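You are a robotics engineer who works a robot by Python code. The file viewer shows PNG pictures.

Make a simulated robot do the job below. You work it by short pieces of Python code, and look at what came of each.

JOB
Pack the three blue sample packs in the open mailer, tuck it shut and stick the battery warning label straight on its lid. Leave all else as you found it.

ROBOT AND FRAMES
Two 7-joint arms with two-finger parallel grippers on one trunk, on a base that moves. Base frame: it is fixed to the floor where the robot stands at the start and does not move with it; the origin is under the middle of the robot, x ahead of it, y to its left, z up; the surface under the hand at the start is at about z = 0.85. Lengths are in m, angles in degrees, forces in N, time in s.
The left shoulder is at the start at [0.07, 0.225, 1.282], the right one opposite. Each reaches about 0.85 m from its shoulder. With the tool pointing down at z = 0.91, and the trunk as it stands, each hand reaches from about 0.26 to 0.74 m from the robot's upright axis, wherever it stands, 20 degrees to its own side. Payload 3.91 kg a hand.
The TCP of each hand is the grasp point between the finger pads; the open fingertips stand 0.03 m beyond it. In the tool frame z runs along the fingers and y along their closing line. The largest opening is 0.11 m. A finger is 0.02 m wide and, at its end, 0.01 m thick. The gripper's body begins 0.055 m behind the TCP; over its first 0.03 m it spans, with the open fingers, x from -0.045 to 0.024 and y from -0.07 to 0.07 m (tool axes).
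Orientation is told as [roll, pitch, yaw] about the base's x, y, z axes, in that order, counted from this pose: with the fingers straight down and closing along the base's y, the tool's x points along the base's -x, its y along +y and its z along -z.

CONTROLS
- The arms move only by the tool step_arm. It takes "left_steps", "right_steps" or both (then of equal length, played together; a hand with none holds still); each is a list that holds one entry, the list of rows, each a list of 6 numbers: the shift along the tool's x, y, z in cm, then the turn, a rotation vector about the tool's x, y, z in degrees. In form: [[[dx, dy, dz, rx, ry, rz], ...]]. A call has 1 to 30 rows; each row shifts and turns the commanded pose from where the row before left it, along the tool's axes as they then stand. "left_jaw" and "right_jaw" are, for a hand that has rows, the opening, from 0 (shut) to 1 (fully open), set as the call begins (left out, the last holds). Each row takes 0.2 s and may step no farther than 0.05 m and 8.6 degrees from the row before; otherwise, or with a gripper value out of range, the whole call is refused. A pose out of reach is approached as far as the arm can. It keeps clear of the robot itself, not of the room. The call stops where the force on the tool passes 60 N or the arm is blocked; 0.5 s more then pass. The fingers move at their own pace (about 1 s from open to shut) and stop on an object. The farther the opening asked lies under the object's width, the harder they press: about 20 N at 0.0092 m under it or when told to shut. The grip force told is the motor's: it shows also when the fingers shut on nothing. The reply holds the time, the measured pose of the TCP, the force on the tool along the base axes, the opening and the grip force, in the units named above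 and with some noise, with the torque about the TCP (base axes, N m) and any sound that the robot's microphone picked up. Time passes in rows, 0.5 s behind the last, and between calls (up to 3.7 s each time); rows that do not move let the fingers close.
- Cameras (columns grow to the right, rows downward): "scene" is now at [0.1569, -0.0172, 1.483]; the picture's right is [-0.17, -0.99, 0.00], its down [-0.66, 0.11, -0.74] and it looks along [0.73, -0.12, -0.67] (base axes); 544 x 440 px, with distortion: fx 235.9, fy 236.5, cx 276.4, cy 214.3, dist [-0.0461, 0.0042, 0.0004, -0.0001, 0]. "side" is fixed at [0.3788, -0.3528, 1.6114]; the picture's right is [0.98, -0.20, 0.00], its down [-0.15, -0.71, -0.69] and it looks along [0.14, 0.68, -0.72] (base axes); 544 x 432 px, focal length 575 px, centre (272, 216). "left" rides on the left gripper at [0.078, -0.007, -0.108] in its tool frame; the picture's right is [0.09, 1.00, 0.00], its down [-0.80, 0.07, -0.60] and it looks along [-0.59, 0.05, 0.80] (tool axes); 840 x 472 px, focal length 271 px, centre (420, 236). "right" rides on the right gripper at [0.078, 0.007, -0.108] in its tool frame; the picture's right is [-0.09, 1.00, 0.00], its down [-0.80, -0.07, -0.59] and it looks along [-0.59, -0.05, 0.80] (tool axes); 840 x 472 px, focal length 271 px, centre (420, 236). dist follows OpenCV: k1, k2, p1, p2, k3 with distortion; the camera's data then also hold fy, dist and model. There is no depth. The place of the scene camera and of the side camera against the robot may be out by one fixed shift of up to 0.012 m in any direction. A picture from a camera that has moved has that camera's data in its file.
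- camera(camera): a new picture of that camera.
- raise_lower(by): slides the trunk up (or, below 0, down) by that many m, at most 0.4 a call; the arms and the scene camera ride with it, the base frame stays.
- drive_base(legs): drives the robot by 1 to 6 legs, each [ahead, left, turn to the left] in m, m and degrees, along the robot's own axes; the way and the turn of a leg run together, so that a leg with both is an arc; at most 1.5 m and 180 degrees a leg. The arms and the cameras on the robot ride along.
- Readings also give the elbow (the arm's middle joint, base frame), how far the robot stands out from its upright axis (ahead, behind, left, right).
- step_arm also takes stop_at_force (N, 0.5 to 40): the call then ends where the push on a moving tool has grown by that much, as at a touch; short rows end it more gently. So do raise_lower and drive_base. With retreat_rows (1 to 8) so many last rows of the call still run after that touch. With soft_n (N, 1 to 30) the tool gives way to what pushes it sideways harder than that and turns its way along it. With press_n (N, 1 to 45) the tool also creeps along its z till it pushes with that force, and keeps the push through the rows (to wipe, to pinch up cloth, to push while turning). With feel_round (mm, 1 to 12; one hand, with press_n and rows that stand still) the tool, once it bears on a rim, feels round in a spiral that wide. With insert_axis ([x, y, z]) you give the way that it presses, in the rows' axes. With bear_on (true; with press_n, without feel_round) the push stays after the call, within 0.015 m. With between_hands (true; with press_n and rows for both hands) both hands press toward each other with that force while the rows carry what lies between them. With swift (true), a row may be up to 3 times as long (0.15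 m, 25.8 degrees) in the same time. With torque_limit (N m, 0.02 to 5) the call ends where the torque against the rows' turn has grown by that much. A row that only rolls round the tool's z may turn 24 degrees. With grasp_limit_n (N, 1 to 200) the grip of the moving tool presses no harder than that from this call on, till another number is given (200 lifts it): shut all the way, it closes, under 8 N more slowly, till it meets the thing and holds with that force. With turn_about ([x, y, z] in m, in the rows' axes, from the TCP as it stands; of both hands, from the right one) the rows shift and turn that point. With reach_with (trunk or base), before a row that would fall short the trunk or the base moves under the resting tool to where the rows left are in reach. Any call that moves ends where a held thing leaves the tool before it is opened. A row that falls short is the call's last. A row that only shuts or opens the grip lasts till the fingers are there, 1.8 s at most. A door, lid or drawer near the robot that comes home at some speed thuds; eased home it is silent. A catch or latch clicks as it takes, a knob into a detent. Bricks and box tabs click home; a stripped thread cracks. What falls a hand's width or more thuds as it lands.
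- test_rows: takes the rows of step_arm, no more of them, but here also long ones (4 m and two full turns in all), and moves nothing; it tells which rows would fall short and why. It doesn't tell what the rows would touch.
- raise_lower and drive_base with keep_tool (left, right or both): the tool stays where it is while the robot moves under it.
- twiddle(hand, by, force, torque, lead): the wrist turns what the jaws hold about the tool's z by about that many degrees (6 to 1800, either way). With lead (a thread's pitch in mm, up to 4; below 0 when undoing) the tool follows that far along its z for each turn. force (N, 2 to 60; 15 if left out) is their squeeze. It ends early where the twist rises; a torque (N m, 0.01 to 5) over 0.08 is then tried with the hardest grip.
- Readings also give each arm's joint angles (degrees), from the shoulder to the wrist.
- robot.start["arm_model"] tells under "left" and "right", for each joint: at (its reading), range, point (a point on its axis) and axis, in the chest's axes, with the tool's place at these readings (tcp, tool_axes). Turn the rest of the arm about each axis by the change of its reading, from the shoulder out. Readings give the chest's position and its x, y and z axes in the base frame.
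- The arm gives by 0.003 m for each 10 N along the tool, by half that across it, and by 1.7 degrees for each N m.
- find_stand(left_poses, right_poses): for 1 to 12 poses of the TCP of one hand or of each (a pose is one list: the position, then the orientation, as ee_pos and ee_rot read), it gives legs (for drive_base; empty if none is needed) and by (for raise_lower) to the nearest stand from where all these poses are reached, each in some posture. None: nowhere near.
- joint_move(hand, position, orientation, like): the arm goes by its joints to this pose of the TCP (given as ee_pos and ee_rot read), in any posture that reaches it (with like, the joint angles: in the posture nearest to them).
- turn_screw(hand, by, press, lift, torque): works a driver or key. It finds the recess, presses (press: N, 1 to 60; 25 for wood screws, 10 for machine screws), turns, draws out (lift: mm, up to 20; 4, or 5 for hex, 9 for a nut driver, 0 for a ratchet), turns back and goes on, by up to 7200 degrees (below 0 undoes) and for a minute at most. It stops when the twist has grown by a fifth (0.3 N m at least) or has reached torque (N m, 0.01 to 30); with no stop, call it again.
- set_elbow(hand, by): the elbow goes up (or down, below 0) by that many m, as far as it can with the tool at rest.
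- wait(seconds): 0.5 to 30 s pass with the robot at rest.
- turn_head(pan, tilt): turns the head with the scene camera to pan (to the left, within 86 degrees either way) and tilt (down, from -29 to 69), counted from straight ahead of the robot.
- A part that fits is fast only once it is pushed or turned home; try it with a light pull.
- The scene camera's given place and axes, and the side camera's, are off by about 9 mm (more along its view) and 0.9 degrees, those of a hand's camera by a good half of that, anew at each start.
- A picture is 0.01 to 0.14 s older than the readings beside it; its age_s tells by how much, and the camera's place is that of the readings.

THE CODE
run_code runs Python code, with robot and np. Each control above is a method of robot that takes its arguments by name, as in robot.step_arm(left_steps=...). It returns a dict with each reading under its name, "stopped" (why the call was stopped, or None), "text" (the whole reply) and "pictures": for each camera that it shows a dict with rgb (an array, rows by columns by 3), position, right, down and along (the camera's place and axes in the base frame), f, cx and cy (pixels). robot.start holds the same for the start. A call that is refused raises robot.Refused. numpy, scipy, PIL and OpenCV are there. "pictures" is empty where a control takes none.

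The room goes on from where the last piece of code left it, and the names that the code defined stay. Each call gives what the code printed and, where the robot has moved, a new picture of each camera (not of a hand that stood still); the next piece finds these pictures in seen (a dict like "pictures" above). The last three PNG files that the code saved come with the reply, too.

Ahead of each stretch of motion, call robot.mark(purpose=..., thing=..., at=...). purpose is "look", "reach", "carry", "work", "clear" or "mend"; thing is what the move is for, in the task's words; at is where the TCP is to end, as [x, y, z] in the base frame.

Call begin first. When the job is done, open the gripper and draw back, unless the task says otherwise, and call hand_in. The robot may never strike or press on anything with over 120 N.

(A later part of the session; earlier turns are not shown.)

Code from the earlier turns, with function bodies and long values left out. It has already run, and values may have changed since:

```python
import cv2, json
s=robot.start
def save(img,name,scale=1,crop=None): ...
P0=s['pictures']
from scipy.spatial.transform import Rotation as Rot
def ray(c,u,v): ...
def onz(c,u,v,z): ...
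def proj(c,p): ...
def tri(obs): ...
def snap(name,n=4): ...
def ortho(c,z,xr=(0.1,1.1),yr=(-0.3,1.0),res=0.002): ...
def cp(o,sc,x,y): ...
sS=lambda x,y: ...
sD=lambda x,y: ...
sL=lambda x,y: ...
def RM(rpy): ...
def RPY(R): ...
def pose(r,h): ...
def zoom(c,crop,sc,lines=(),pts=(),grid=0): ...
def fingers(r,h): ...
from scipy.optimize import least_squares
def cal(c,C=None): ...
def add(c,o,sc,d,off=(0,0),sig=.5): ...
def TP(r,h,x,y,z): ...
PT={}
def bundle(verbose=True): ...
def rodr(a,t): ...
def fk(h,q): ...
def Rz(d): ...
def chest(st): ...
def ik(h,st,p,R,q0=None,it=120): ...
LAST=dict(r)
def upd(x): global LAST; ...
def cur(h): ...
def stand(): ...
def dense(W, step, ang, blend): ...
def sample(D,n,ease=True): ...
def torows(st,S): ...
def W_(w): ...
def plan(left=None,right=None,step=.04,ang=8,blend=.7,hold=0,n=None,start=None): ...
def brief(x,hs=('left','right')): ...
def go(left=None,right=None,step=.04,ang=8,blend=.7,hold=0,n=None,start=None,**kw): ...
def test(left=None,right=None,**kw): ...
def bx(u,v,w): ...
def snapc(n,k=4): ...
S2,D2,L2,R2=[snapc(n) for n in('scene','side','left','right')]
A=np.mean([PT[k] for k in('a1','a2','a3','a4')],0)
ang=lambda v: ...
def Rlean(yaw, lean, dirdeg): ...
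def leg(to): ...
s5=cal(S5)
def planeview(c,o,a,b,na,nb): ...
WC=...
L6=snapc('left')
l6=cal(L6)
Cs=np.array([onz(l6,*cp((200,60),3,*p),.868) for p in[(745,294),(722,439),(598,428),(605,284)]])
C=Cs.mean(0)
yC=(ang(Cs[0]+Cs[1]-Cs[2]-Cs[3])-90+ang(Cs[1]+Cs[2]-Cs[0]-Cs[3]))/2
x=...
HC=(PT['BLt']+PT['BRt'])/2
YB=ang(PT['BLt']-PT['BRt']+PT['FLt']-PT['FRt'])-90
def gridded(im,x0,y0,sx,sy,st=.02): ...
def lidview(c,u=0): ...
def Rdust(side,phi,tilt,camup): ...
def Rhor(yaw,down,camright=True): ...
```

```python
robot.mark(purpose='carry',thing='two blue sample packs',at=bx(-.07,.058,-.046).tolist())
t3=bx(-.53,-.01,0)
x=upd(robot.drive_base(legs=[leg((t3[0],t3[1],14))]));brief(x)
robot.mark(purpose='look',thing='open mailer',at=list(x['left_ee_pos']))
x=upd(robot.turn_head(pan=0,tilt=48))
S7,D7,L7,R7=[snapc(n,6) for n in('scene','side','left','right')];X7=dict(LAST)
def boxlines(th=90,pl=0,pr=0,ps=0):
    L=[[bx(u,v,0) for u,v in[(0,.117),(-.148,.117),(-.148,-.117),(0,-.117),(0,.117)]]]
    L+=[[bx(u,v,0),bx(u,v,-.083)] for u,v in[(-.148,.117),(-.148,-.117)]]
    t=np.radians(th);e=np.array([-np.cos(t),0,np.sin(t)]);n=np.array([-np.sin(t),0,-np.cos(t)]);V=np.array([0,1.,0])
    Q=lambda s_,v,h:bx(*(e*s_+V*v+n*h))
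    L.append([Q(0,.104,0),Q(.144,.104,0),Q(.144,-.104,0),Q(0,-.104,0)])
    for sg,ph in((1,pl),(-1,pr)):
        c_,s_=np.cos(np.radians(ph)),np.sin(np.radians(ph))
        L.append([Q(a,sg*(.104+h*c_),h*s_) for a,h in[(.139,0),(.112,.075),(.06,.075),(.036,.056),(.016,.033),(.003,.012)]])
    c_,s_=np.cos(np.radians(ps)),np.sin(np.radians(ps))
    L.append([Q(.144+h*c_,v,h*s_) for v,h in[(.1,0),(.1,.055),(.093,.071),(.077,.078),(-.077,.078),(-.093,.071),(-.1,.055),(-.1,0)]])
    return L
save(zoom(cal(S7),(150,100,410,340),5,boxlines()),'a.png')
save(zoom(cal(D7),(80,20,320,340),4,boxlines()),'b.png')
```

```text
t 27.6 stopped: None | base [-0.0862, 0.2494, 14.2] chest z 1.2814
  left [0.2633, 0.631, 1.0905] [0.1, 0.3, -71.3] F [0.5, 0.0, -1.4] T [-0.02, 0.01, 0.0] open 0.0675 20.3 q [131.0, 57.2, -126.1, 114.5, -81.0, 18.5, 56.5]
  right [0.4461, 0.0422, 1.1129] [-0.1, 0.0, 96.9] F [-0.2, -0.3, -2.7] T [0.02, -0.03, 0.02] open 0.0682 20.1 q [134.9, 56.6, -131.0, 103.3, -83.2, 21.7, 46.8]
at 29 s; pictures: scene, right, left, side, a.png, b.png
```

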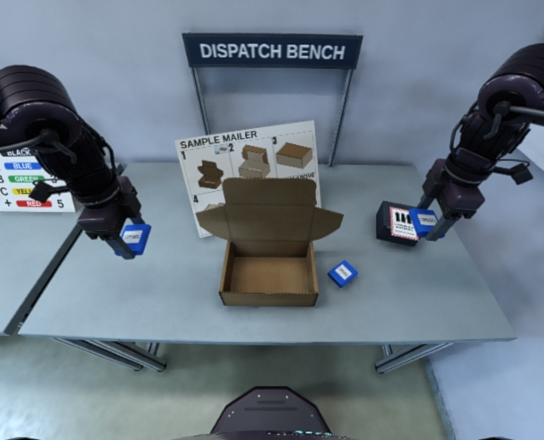

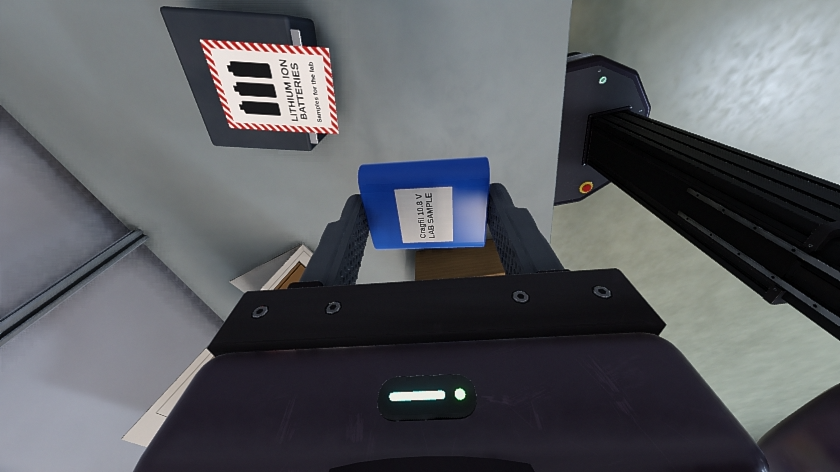

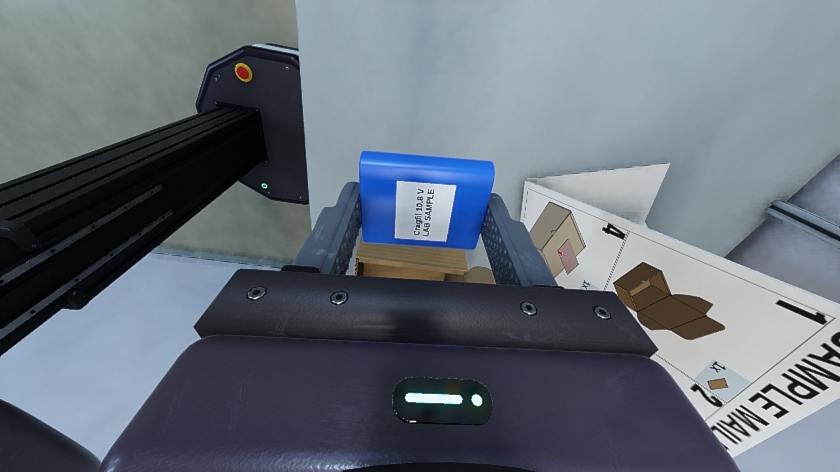

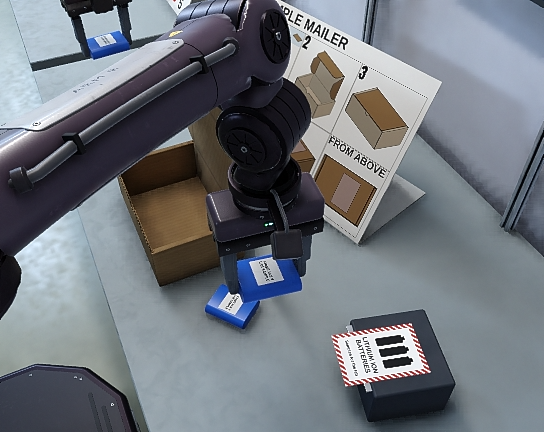

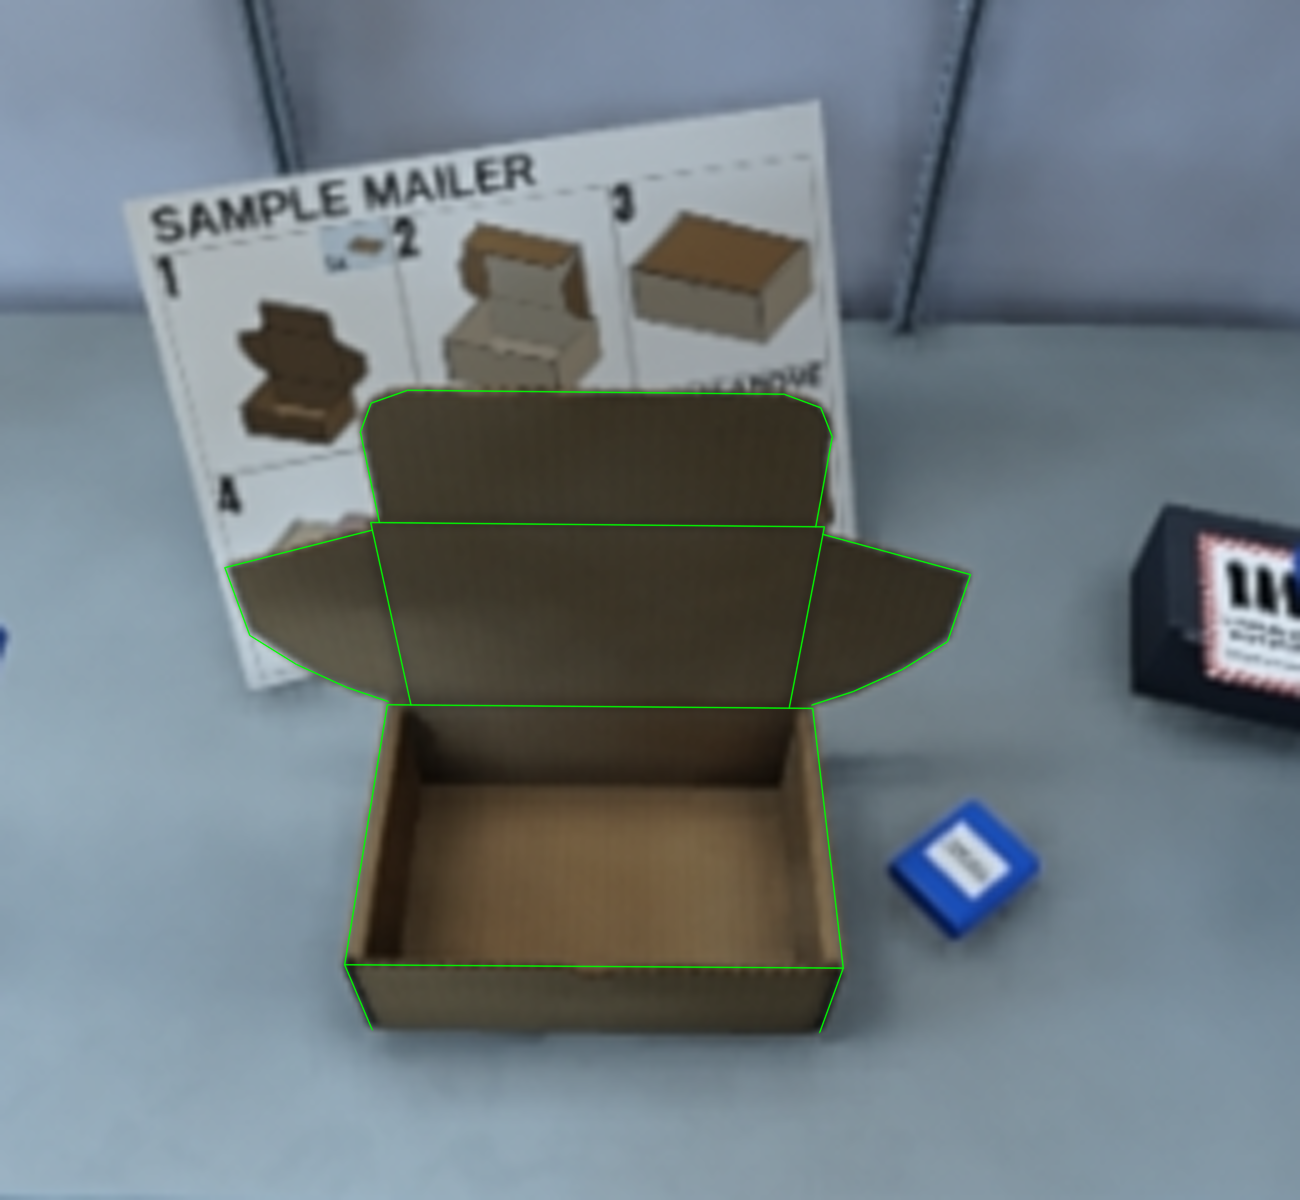

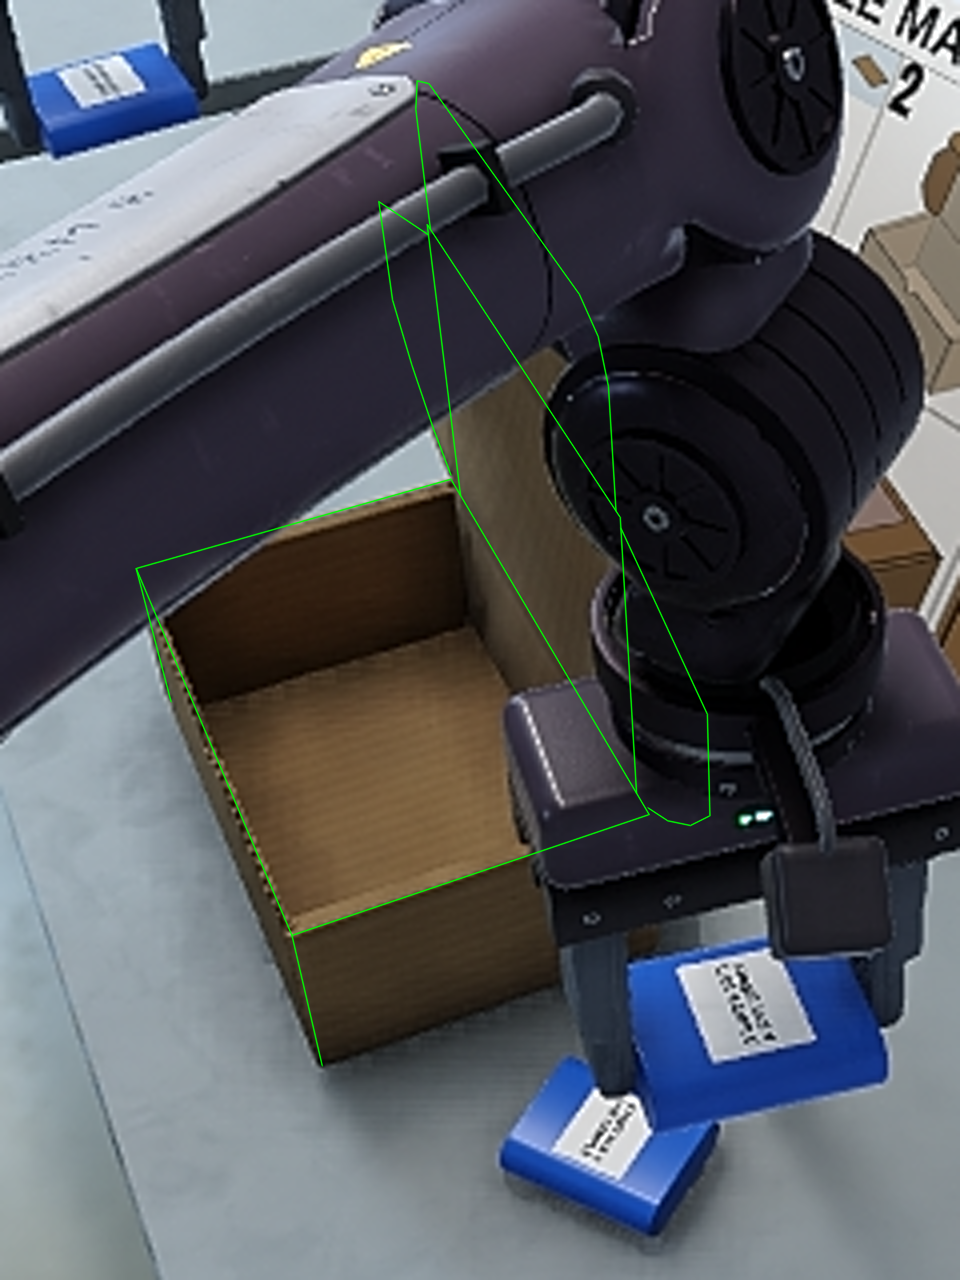

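```python
def quad(c,seed,thr=None):
    im=c['rgb'].astype(float);g=im[...,0];up=4
    G=cv2.resize(g,None,fx=up,fy=up,interpolation=cv2.INTER_LINEAR)
    u,v=seed;hi=np.percentile(g[v-15:v+15,u-15:u+15],85);m=(G>(thr or hi*.58)).astype(np.uint8)
    cs,_=cv2.findContours(m,cv2.RETR_LIST,cv2.CHAIN_APPROX_NONE)
    cs=[k for k in cs if cv2.pointPolygonTest(k,(u*up,v*up),False)>0 and cv2.contourArea(k)>500*up*up]
    k=min(cs,key=cv2.contourArea);hull=cv2.convexHull(k);q=cv2.approxPolyDP(hull,.04*cv2.arcLength(hull,True),True)[:,0].astype(float)
    k=k[:,0].astype(float);Ls=[]
    for i in range(4):
        a,b=q[i],q[(i+1)%4];d=(b-a)/np.linalg.norm(b-a);t=(k-a)@d/np.linalg.norm(b-a);nn=np.array([-d[1],d[0]])
        pp=k[(t>.15)&(t<.85)&(np.abs((k-a)@nn)<8)];m_=pp.mean(0);n_=np.linalg.svd(pp-m_)[2][1];Ls.append((n_,n_@m_))
    return np.array([(np.linalg.solve(np.array([Ls[i-1][0],Ls[i][0]]),[Ls[i-1][1],Ls[i][1]])+.5)/up-.5 for i in range(4)])
INH={}
for h,c in(('left',L7),('right',R7)):
    cc=cal(c);q=quad(c,(425,213));p,R=pose(X7,h)
    mod=np.array([[a*.01815,b*.01525,-.0095] for a,b in[(1,1),(1,-1),(-1,-1),(-1,1)]])
    uv=proj(cc,p+(mod+[0,0,.026])@R.T);q=q[[np.argmin(np.linalg.norm(q-w,axis=1)) for w in uv]]
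    f=lambda z:np.r_[(proj(cc,p+(Rot.from_rotvec(z[3:]).apply(mod)+z[:3])@R.T)-q).ravel(),z[3:]*2]
    so=least_squares(f,[0,0,.026,0,0,0]);INH[h]=so.x;print(h,so.x[:3],np.degrees(so.x[3:]),so.fun.round(2))
UP=-.07
yR=YB+90;yL=YB-90
test(right=[(bx(-.09,-.17,.13),[0,0,yR]),(bx(-.082,0,.075),[0,0,yR]),(bx(UP,0,.02),[0,0,yR]),(bx(UP,0,-.045),[0,0,yR])])
```

```text
left [ 0.0006 -0.0002  0.0276] [ 0.3673 -0.1186 -0.3952] [-0.16  0.2   0.11 -0.14 -0.21  0.11  0.28 -0.17  0.01 -0.   -0.01]
right [-0.0016 -0.0023  0.0275] [-3.5301  0.821   0.173 ] [ 0.14  0.13 -0.18 -0.19  0.31  0.19 -0.26 -0.11 -0.12  0.03  0.01]
14 rows: every row is in reach
at 29 s; pictures: scene, side
```

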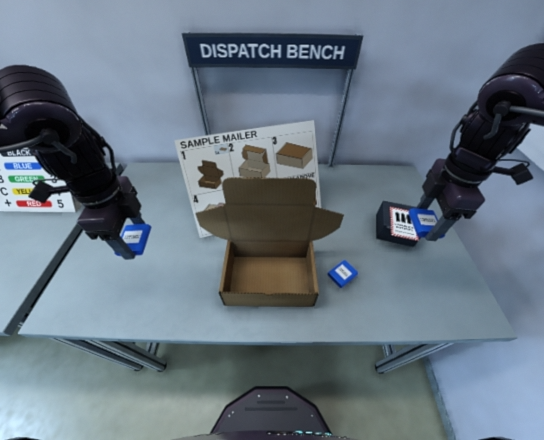

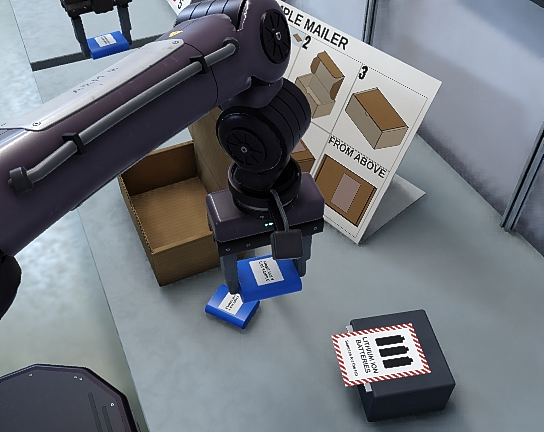

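```python
def placepose(h,u,v,yaw,z):
    R=RM([0,0,yaw])@Rot.from_rotvec(INH[h][3:]).as_matrix().T;p=bx(u,v,0)-R@INH[h][:3];p[2]=z;return p,R
UP=-.068
pP,RP=placepose('right',UP,0,yR,.8885)
robot.mark(purpose='carry',thing='first blue sample pack',at=pP.tolist())
x=go(right=[(bx(-.1,-.25,.16),[0,0,yR]),(bx(-.09,-.02,.08),RP),(pP+[-.003,0,.06],RP),(pP+[0,0,.008],RP)],step=.035)
if not x['stopped']:
    x=go(right=[(pP+[0,0,-.003],RP)],step=.003,stop_at_force=2.5,hold=2)
```

```text
t 33.2 stopped: None | base [-0.0862, 0.2494, 14.3] chest z 1.2801
  right [0.3559, 0.3631, 0.8965] [-3.4, -0.6, 104.2] F [0.8, -0.6, -1.2] T [-0.01, -0.01, 0.02] open 0.0682 19.9 q [98.3, 5.8, -123.5, 90.9, -56.2, 4.2, 85.0]
  > right joints allow a turn about the tool's z of: [100.0, -270.0]
t 34.9 stopped: stopped in row 6 (right hand): the force on the tool changed by as much as was asked; the commanded pose now lies on the row's line, as far along as the tool got | base [-0.0862, 0.2494, 14.3] chest z 1.28
  right [0.3523, 0.3644, 0.8876] [-3.4, -0.9, 104.3] F [-0.6, 0.2, -0.5] T [0.03, -0.02, 0.02] open 0.0682 19.2 q [97.2, 5.8, -123.8, 90.5, -55.5, 3.4, 84.8]
  > right joints allow a turn about the tool's z of: [100.0, -270.0]
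  > stopped in row 6 (right hand): the force on the tool changed by as much as was asked; the commanded pose now lies on the row's line, as far along as the tool got
at 35 s; pictures: scene, right, side
```

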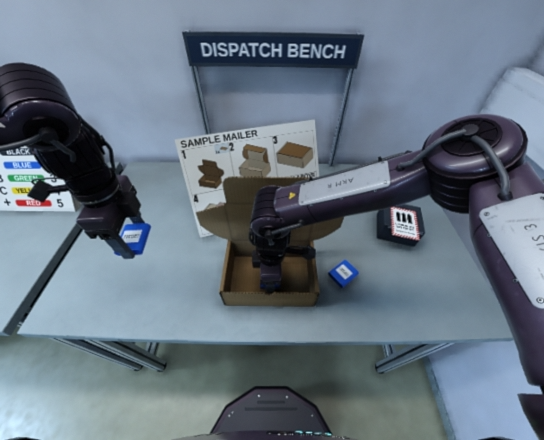

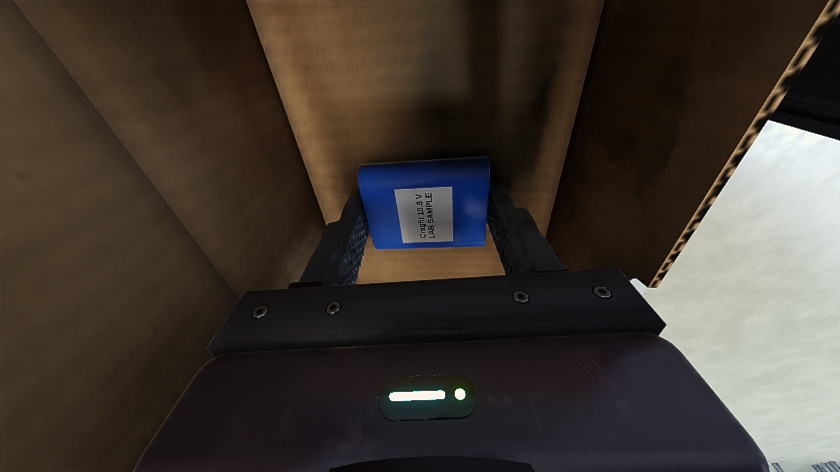

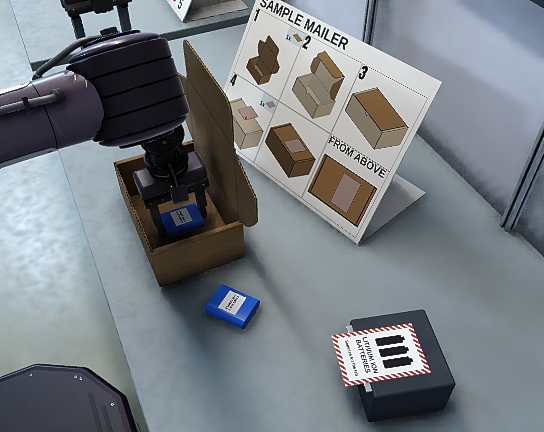

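```python
R8=snapc('right');X8=dict(LAST)
robot.mark(purpose='clear',thing='first blue sample pack',at=list(LAST['right_ee_pos']))
x=upd(robot.step_arm(right_steps=[[[0]*6]],right_jaw=.8));brief(x,['right'])
RA=Rlean(51,5,51);pA=np.array([A[0],A[1],.858])-RA[:,2]*.0255
pL,RL=placepose('left',UP,.0595,yL,.8855)
p0,R0_=cur('right')
WR=[(p0-R0_[:,2]*.11,R0_),(bx(-.1,-.17,.085),[0,0,80]),(pA-RA[:,2]*.1+[-.008,-.008,0],RA),(pA-RA[:,2]*.045,RA)]
WL=[(bx(-.09,.2,.12),RL),(bx(-.08,.065,.075),RL),(pL+[-.005,0,.07],RL)]
test(left=WL,right=WR,step=.035)
robot.mark(purpose='reach',thing='last blue sample pack, while the second goes over the mailer',at=pA.tolist())
x=go(left=WL,right=WR,step=.035)
L9,R9=snapc('left'),snapc('right');X9=dict(x)
save(zoom(cal(R9),(0,0,840,400),2,[[PT[k] for k in('a1','a2','a3','a4','a1')]]+boxlines()),'a.png')
```

```text
t 35.7 stopped: None | base [-0.0862, 0.2494, 14.3] chest z 1.2801
  right [0.3497, 0.3639, 0.8878] [-3.6, -0.9, 104.3] F [0.4, 0.2, -0.1] T [-0.01, -0.01, 0.05] open 0.0882 0.1 q [97.2, 5.8, -123.7, 90.9, -55.6, 3.0, 85.0]
  > left_mean force: [-0.06, -0.1, -1.25]
  > right_mean force: [0.32, 0.15, -0.41]
  > right joints allow a turn about the tool's z of: [100.0, -270.0]
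16 rows: every row is in reach
t 40.1 stopped: None | base [-0.0862, 0.2494, 14.3] chest z 1.2789
  left [0.3402, 0.4222, 0.9526] [0.2, -0.1, -76.2] F [0.0, 0.3, -2.2] T [0.03, 0.01, -0.03] open 0.0675 18.9 q [105.1, 18.3, -120.2, 99.8, -62.5, 9.5, 79.7]
  right [0.4146, 0.162, 0.927] [0.0, -5.2, 51.2] F [0.0, 0.5, 0.3] T [-0.01, 0.03, -0.03] open 0.0882 0.0 q [103.6, 45.7, -124.8, 106.9, -58.6, -0.1, 111.8]
  > left joints allow a turn about the tool's z of: [260.0, -100.0]
  > right joints allow a turn about the tool's z of: [60.0, -290.0]
at 40 s; pictures: scene, right, left, side, a.png
```

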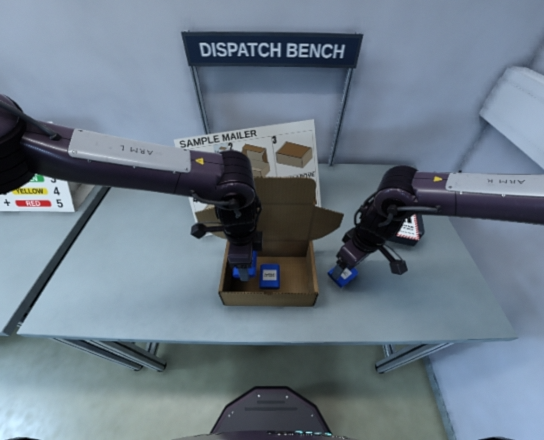

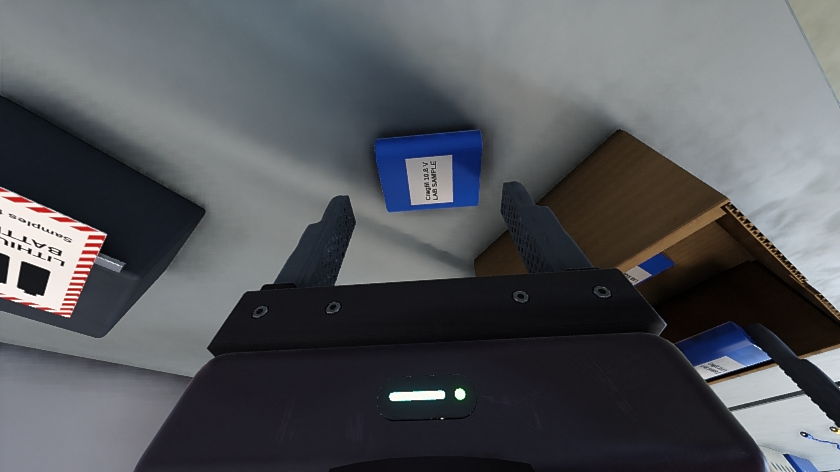

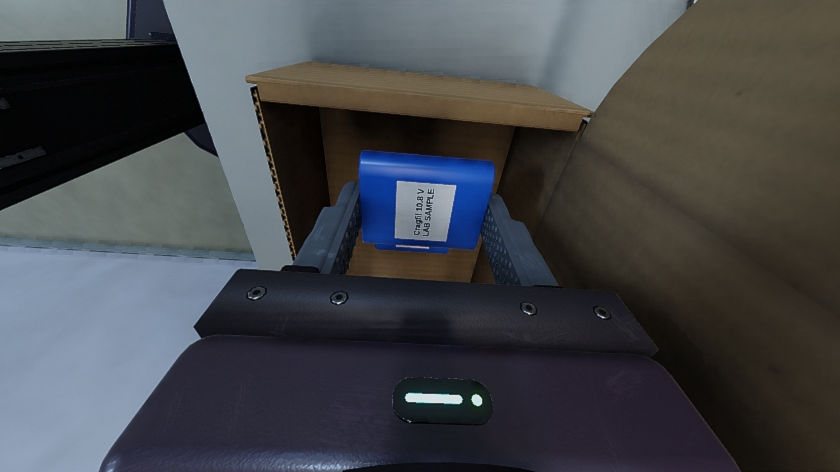

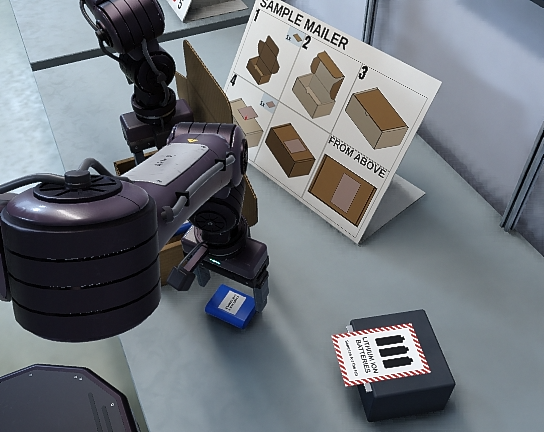

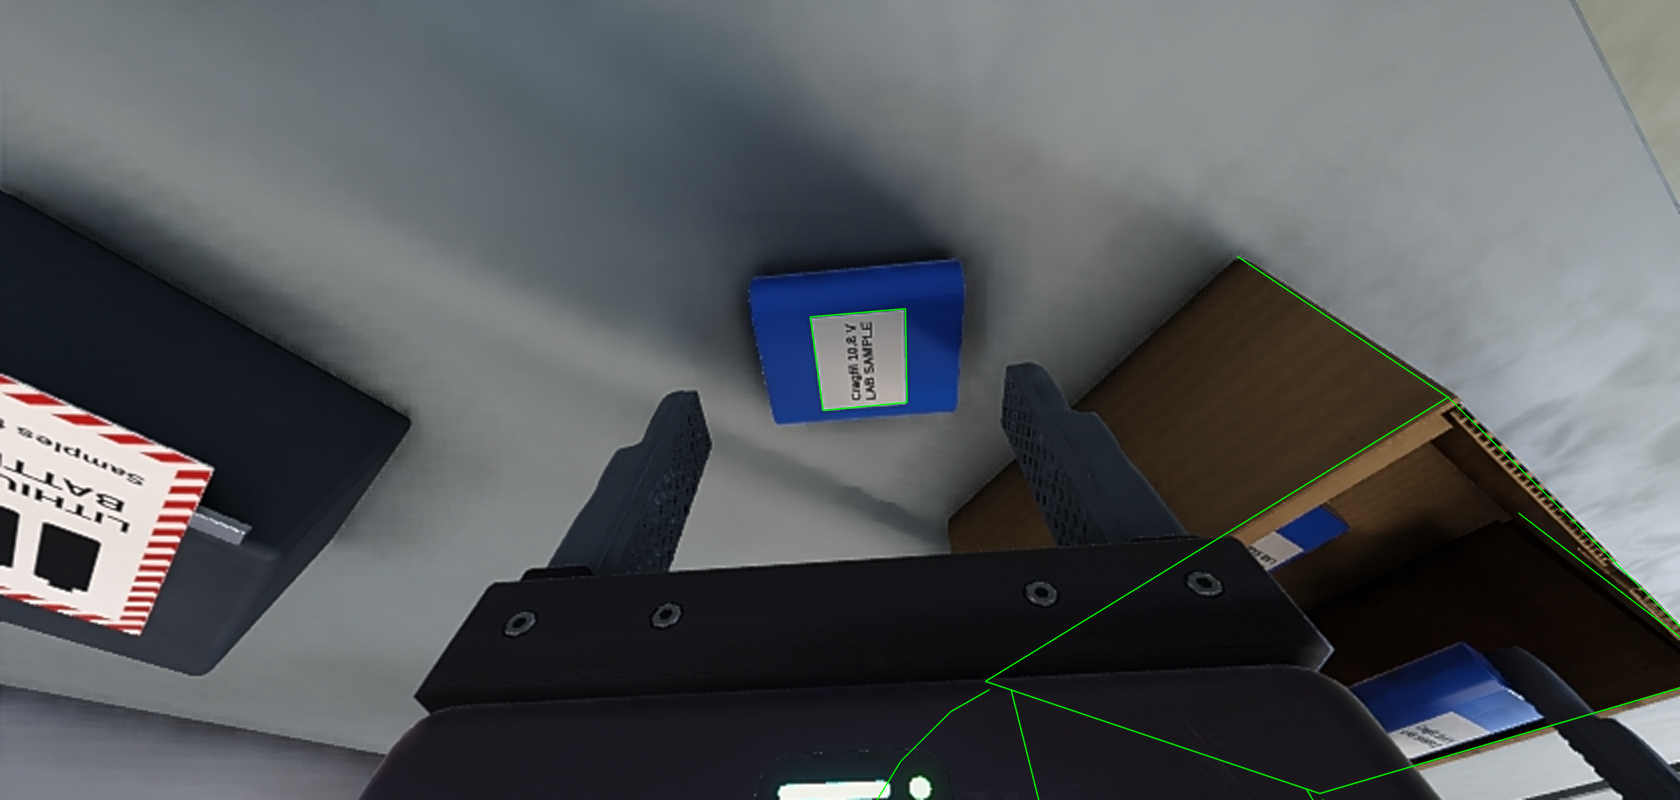

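```python
MNT={}
for h in('left','right'):
    c=P0[h];p,R=pose(s,h);MNT[h]=(R.T@(c['position']-p),R.T@np.stack([c['right'],c['down'],c['along']],1))
def campose(h,c=None):
    c=c or robot.camera(camera=h)['pictures'][h]
    R=Rot.from_matrix(np.stack([c['right'],c['down'],c['along']],1)@MNT[h][1].T).as_matrix();return c['position']-R@MNT[h][0],R
for h in('left','right'):
    for i in range(3): p,R=campose(h);print(h,p,RPY(R))
print(WL[-1][0],WR[-1][0],robot.camera(camera='left')['text'],robot.camera(camera='left')['taken'])
S9=snapc('scene',8)
def topview(c,z,u0=.02,u1=-.18,v0=.14,v1=-.14,k=3000): return gridded(planeview(c,bx(u0,v0,z-HC[2]),bx(0,v1-v0,0)-HC,bx(u1-u0,0,0)-HC,int((v0-v1)*k)+1,int((u0-u1)*k)+1),v0,u0,-k,-k)
save(np.vstack([np.hstack([topview(cal(S9),.871),topview(cal(R8),.8615)]),np.hstack([topview(cal(L9),.932),topview(cal(R8),.852)])]),'a.png')
```

```text
left [0.3396 0.4228 0.9538] [  0.2441   0.0581 -76.1538]
left [0.3396 0.4228 0.9538] [  0.2441   0.0581 -76.1538]
left [0.3396 0.4228 0.9538] [  0.2441   0.0581 -76.1538]
right [0.4166 0.1621 0.9271] [ 0.0722 -5.1214 51.1883]
right [0.4166 0.1621 0.9271] [ 0.0722 -5.1214 51.1883]
right [0.4166 0.1621 0.9271] [ 0.0722 -5.1214 51.1883]
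[0.3366 0.424  0.9555] [0.4127 0.1637 0.9282] taken
at 40 s; pictures: a.png
```

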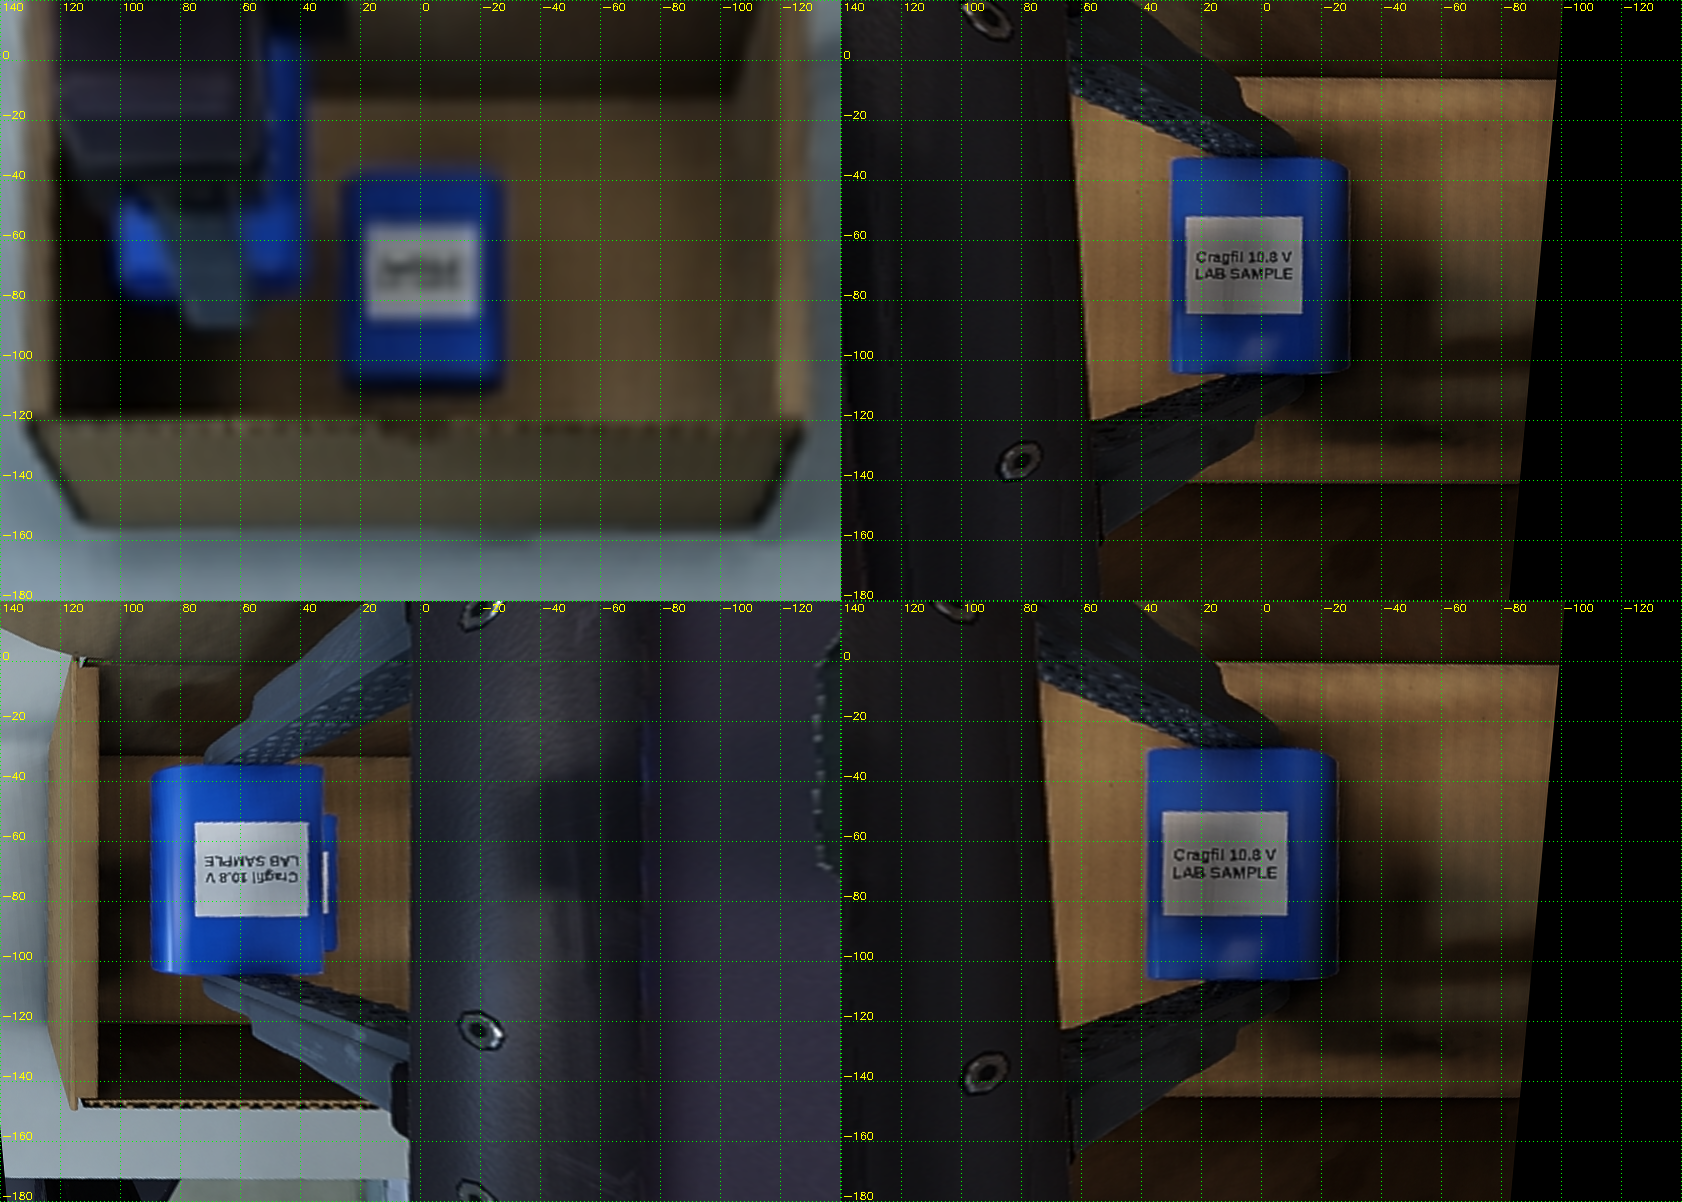

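```python
CMD={}
def sync(hs=('left','right')):
    for h in hs:
        p,R=campose(h)
        if h in CMD: print('sync',h,((p-CMD[h][0])*1000).round(1),np.degrees(Rot.from_matrix(R@CMD[h][1].T).as_rotvec()).round(2))
        CMD[h]=(p,R)
def cur(h): return CMD[h]
def run(S,hold=0,**kw):
    a={h+'_steps':torows(cur(h),S[h])+[[0.]*6]*hold for h in S};N=len(next(iter(a.values())))
    for i in range(0,N,30):
        x=upd(robot.step_arm(**{k:[v[i:i+30]] for k,v in a.items()},**kw))
        if x['stopped']:break
    for h in S: CMD[h]=pose(x,h) if x['stopped'] else S[h][-1]
    brief(x,list(S));return x
def go(left=None,right=None,step=.04,ang=8,blend=.7,hold=0,n=None,**kw):
    a,S=plan(left,right,step,ang,blend,0,n);return run(S,hold,**kw)
def jaws(**kw):
    a={k.replace('_jaw','_steps'):[[[0.]*6]] for k in kw if k.endswith('_jaw')}
    x=upd(robot.step_arm(**a,**kw));brief(x,[k[:-6] for k in a]);return x
sync()
robot.mark(purpose='carry',thing='second blue sample pack, while the right hand grips the last',at=pL.tolist())
x=go(left=[(pL+[0,0,.03],RL),(pL+[0,0,.0008],RL)],right=[(pA-RA[:,2]*.02,RA),(pA,RA)],step=.016)
if not x['stopped']: x=jaws(left_jaw=.8,right_jaw=0)
```

```text
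t 41.8 stopped: None | base [-0.0862, 0.2494, 14.3] chest z 1.2799
  left [0.341, 0.425, 0.8876] [0.6, 0.4, -76.7] F [0.4, 0.6, -1.6] T [-0.02, 0.0, -0.01] open 0.0675 19.7 q [97.8, 15.0, -125.1, 94.1, -56.7, 4.4, 77.3]
  right [0.4129, 0.1676, 0.8826] [0.2, -5.1, 50.7] F [-0.8, 0.5, 0.0] T [0.02, 0.03, 0.02] open 0.0882 0.0 q [94.9, 43.8, -122.6, 102.3, -55.8, -4.4, 110.0]
  > left joints allow a turn about the tool's z of: [260.0, -110.0]
  > right joints allow a turn about the tool's z of: [70.0, -290.0]
t 43.1 stopped: None | base [-0.0862, 0.2494, 14.3] chest z 1.2799
  left [0.3422, 0.4237, 0.8875] [0.5, 0.5, -76.7] F [-0.4, -1.1, -0.5] T [0.01, -0.01, -0.01] open 0.0874 0.0 q [97.8, 14.9, -125.1, 93.9, -56.8, 4.5, 77.3]
  right [0.4131, 0.1676, 0.883] [0.3, -5.1, 50.7] F [0.4, -0.9, 0.1] T [-0.03, -0.05, -0.03] open 0.0676 19.8 q [94.9, 43.8, -122.5, 102.2, -55.9, -4.2, 109.9]
  > left_mean force: [-0.03, -0.18, -0.32]
  > right_mean force: [-0.23, -0.13, -0.06]
  > left joints allow a turn about the tool's z of: [260.0, -110.0]
  > right joints allow a turn about the tool's z of: [70.0, -290.0]
at 43 s; pictures: scene, right, left, side
```

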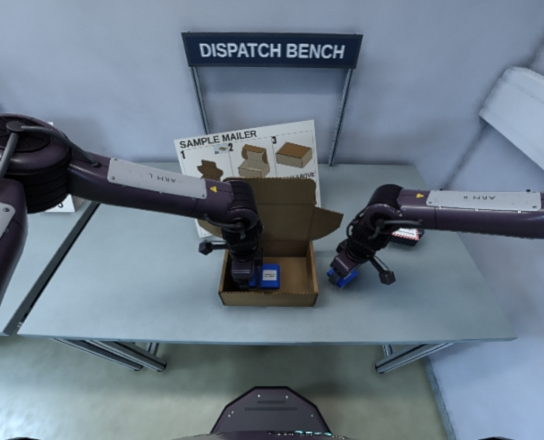

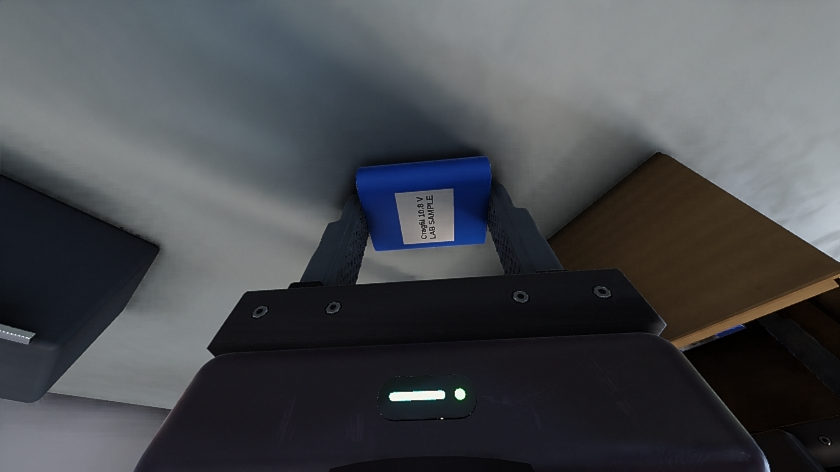

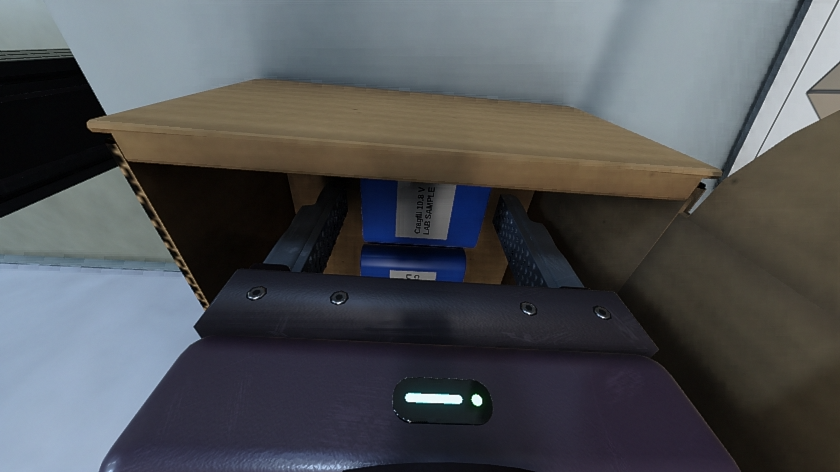

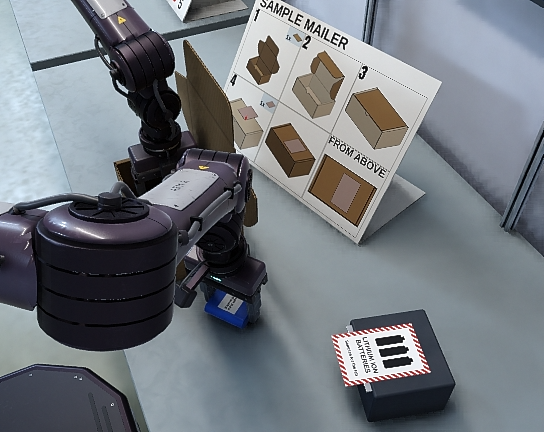

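```python
sync()
c=snapc('right');cc=cal(c);q=quad(c,(425,216));p,R=cur('right')
uv=proj(cc,p+(mod+[0,0,.026])@R.T);q=q[[np.argmin(np.linalg.norm(q-w,axis=1)) for w in uv]]
so=least_squares(lambda z:np.r_[(proj(cc,p+(Rot.from_rotvec(z[3:]).apply(mod)+z[:3])@R.T)-q).ravel(),z[3:]*2],[0,0,.026,0,0,0]);INH['right']=so.x;print(so.x[:3],np.degrees(so.x[3:]))
pP,RP=placepose('right',-.069,-.059,yR,p[2]+.0035);print(pP,RPY(RP))
def pinchL(phi,back=0):
    R,er=Rdust(1,phi,35,True);return bx(0,.104,.073)+er*.058-R[:,2]*(.03+back),R
p0,R0_=cur('left');p1,R1_=cur('right')
WL=[(p0+[-.004,0,.105],R0_),(bx(-.08,.17,.11),[0,0,yL-50]),(bx(-.04,.22,.14),Rlean(yL-115,15,YB-90)),pinchL(0,.045)]
WR=[(p1-R1_[:,2]*.105+[-.012,-.008,0],R1_),(bx(-.09,-.15,.085),[0,0,80]),(bx(-.08,-.06,.07),RP),(pP+[-.003,0,.045],RP)]
test(left=WL+[pinchL(0)],right=WR+[(pP,RP)],ang=8.3)
a,S=plan(left=WL,right=WR,ang=8.3)
print([ (np.linalg.norm(v[0],axis=0).shape, np.linalg.norm(np.array(v[0])[:,:3],axis=1).max(),np.linalg.norm(np.array(v[0])[:,3:],axis=1).max(),len(v[0])) for v in a.values()])
test(left=WL+[pinchL(f) for f in(0,30,60,90,120,135)],ang=8.3)
```

```text
sync left [ 0.6 -0.9  1.3] [ 0.54  0.06 -0.46]
sync right [-1.4  1.3 -1. ] [ 0.16  0.26 -0.36]
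[-0.002   0.0003  0.0278] [-1.0018  3.8627 -0.5558]
[0.37   0.3056 0.8859] [ -0.9845  -3.8673 103.5597]
28 rows: every row is in reach
[((6,), np.float64(3.6763666748821753), np.float64(8.141807071671957), 27), ((6,), np.float64(1.7317373701705938), np.float64(3.5915475993131354), 27)]
44 rows: every row is in reach
at 43 s; pictures: scene, side
```

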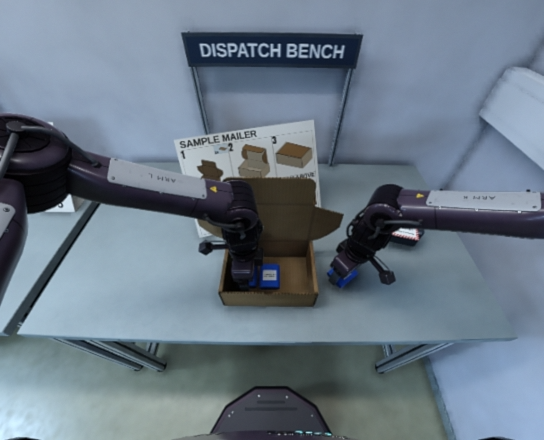

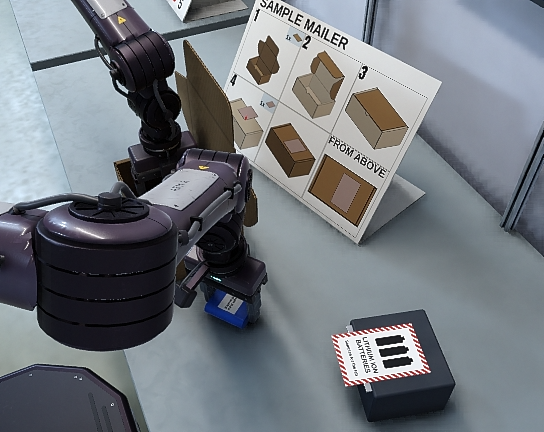

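```python
def sdbox(P,lo,hi):
    lo=np.array(lo);hi=np.array(hi);q=np.abs(P-(lo+hi)/2)-np.abs(hi-lo)/2
    return np.linalg.norm(np.maximum(q,0),axis=1)+np.minimum(q.max(1),0)
def handsd(pose_,op,P):
    p,R=pose_;Q=(P-p)@R;o=op/2;d={}
    for sg,nm in((1,'f+'),(-1,'f-')):
        d[nm]=np.minimum(sdbox(Q,[-.01,sg*o,.005],[.01,sg*(o+.01),.03]),sdbox(Q,[-.01,sg*o,-.07],[.01,sg*(o+.015),.005])).min()
    d['body']=np.minimum(sdbox(Q,[-.025,-.06,-.115],[.025,.06,-.055]),sdbox(Q,[-.05,-.025,-.13],[0,.025,-.075])).min()
    rr=np.stack([np.hypot(Q[:,0],Q[:,1])-.047,np.abs(Q[:,2]+.178)-.063],1);d['wrist']=(np.linalg.norm(np.maximum(rr,0),axis=1)+np.minimum(rr.max(1),0)).min()
    d['cam']=(np.linalg.norm(Q-[.085,0,-.117],axis=1)-.022).min()
    return d
from matplotlib.path import Path as MPath
```

```text
Traceback (most recent call last):
  File "code31", line 13, in <module>
    from matplotlib.path import Path as MPath
ModuleNotFoundError: No module named 'matplotlib'
at 43 s; pictures: none, as the robot has not moved
```

```python
def fill(poly,st=.004):
    poly=np.array(poly,np.float32);lo,hi=poly.min(0),poly.max(0)
    G=np.array([(a,b) for a in np.arange(lo[0],hi[0]+1e-6,st) for b in np.arange(lo[1],hi[1]+1e-6,st) if cv2.pointPolygonTest(poly*1000,(float(a*1000),float(b*1000)),False)>=0])
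    E=np.vstack([np.linspace(poly[i-1],poly[i],25) for i in range(len(poly))]);return np.vstack([G,E])
gD=fill([(.139,0),(.112,.075),(.06,.075),(.036,.056),(.016,.033),(.003,.012),(.002,0)]);gT=fill([(.1,0),(.1,.055),(.093,.071),(.077,.078),(-.077,.078),(-.093,.071),(-.1,.055),(-.1,0)]);gL=fill([(0,.104),(.144,.104),(.144,-.104),(0,-.104)])
rim=np.vstack([np.linspace(a,b,50) for a,b in[((0,.117,0),(-.149,.117,0)),((0,.107,0),(-.149,.107,0)),((0,-.117,0),(-.149,-.117,0)),((0,-.107,0),(-.149,-.107,0))]+[((-.148,.117,w),(-.148,-.117,w)) for w in np.arange(0,-.08,-.005)]])
def boxpts(th=90,pl=0,pr=0,ps=0):
    t=np.radians(th);E=np.array([[-np.cos(t),0,np.sin(t)],[0,1,0],[-np.sin(t),0,-np.cos(t)]]);W=lambda X:HC+(X@E)@Rz(YB).T
    cs=lambda a:(np.cos(np.radians(a)),np.sin(np.radians(a)));o={'rim':HC+rim@Rz(YB).T,'lid':W(np.c_[gL,0*gL[:,0]])}
    for nm,sg,ph in(('dL',1,pl),('dR',-1,pr)):
        c_,s_=cs(ph);o[nm]=W(np.c_[gD[:,0],sg*(.104+gD[:,1]*c_),gD[:,1]*s_])
    c_,s_=cs(ps);o['tuck']=W(np.c_[.144+gT[:,1]*c_,gT[:,0],gT[:,1]*s_]);return o
def clear(pose_,op,lim=.012,**kw):
    out=[]
    for nm,P in boxpts(**kw).items():
        for k,d in handsd(pose_,op,P).items():
            if d<lim: out.append('%s/%s %.0f'%(k,nm,d*1000))
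    return out
for i in range(len(S['left'])): print(i,clear(S['left'][i],.088),clear(S['right'][i],.068))
```

```text
0 ['f+/lid 9', 'body/lid 8'] []
1 ['f+/lid 10', 'body/lid 9'] []
2 ['f+/lid 11', 'body/lid 11', 'body/tuck 11'] []
3 ['body/lid 10', 'body/tuck 11'] []
4 ['body/lid 10', 'body/tuck 10'] []
5 ['body/lid 10', 'body/dL 10', 'body/tuck 12'] []
6 [] []
7 [] []
8 [] []
9 [] []
10 [] []
11 [] []
12 [] []
13 [] []
14 [] []
15 [] []
16 [] []
17 [] []
18 [] []
19 [] []
20 [] []
21 [] []
22 [] []
23 [] []
24 [] []
25 [] []
26 [] []
at 43 s; pictures: none, as the robot has not moved
```

```python
robot.mark(purpose='carry',thing='last blue sample pack, while the left hand goes to the left dust flap',at=pP.tolist())
x=run(S)
```

```text
t 49.7 stopped: None | base [-0.0862, 0.2494, 14.3] chest z 1.279
  left [0.3692, 0.5848, 1.0643] [-0.3, 35.5, 104.1] F [0.1, -1.6, -0.2] T [0.04, 0.01, 0.0] open 0.0874 0.1 q [116.8, 55.6, -125.7, 95.0, -48.6, 39.7, -131.0]
  right [0.3666, 0.3066, 0.9301] [-1.0, -3.8, 103.6] F [-0.2, 0.6, -1.4] T [0.02, 0.01, 0.0] open 0.0676 19.6 q [100.4, 21.5, -118.9, 100.4, -59.7, 4.7, 78.7]
  > left joints allow a turn about the tool's z of: [50.0, -320.0]
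  > right joints allow a turn about the tool's z of: [100.0, -260.0]
at 50 s; pictures: scene, right, left, side
```

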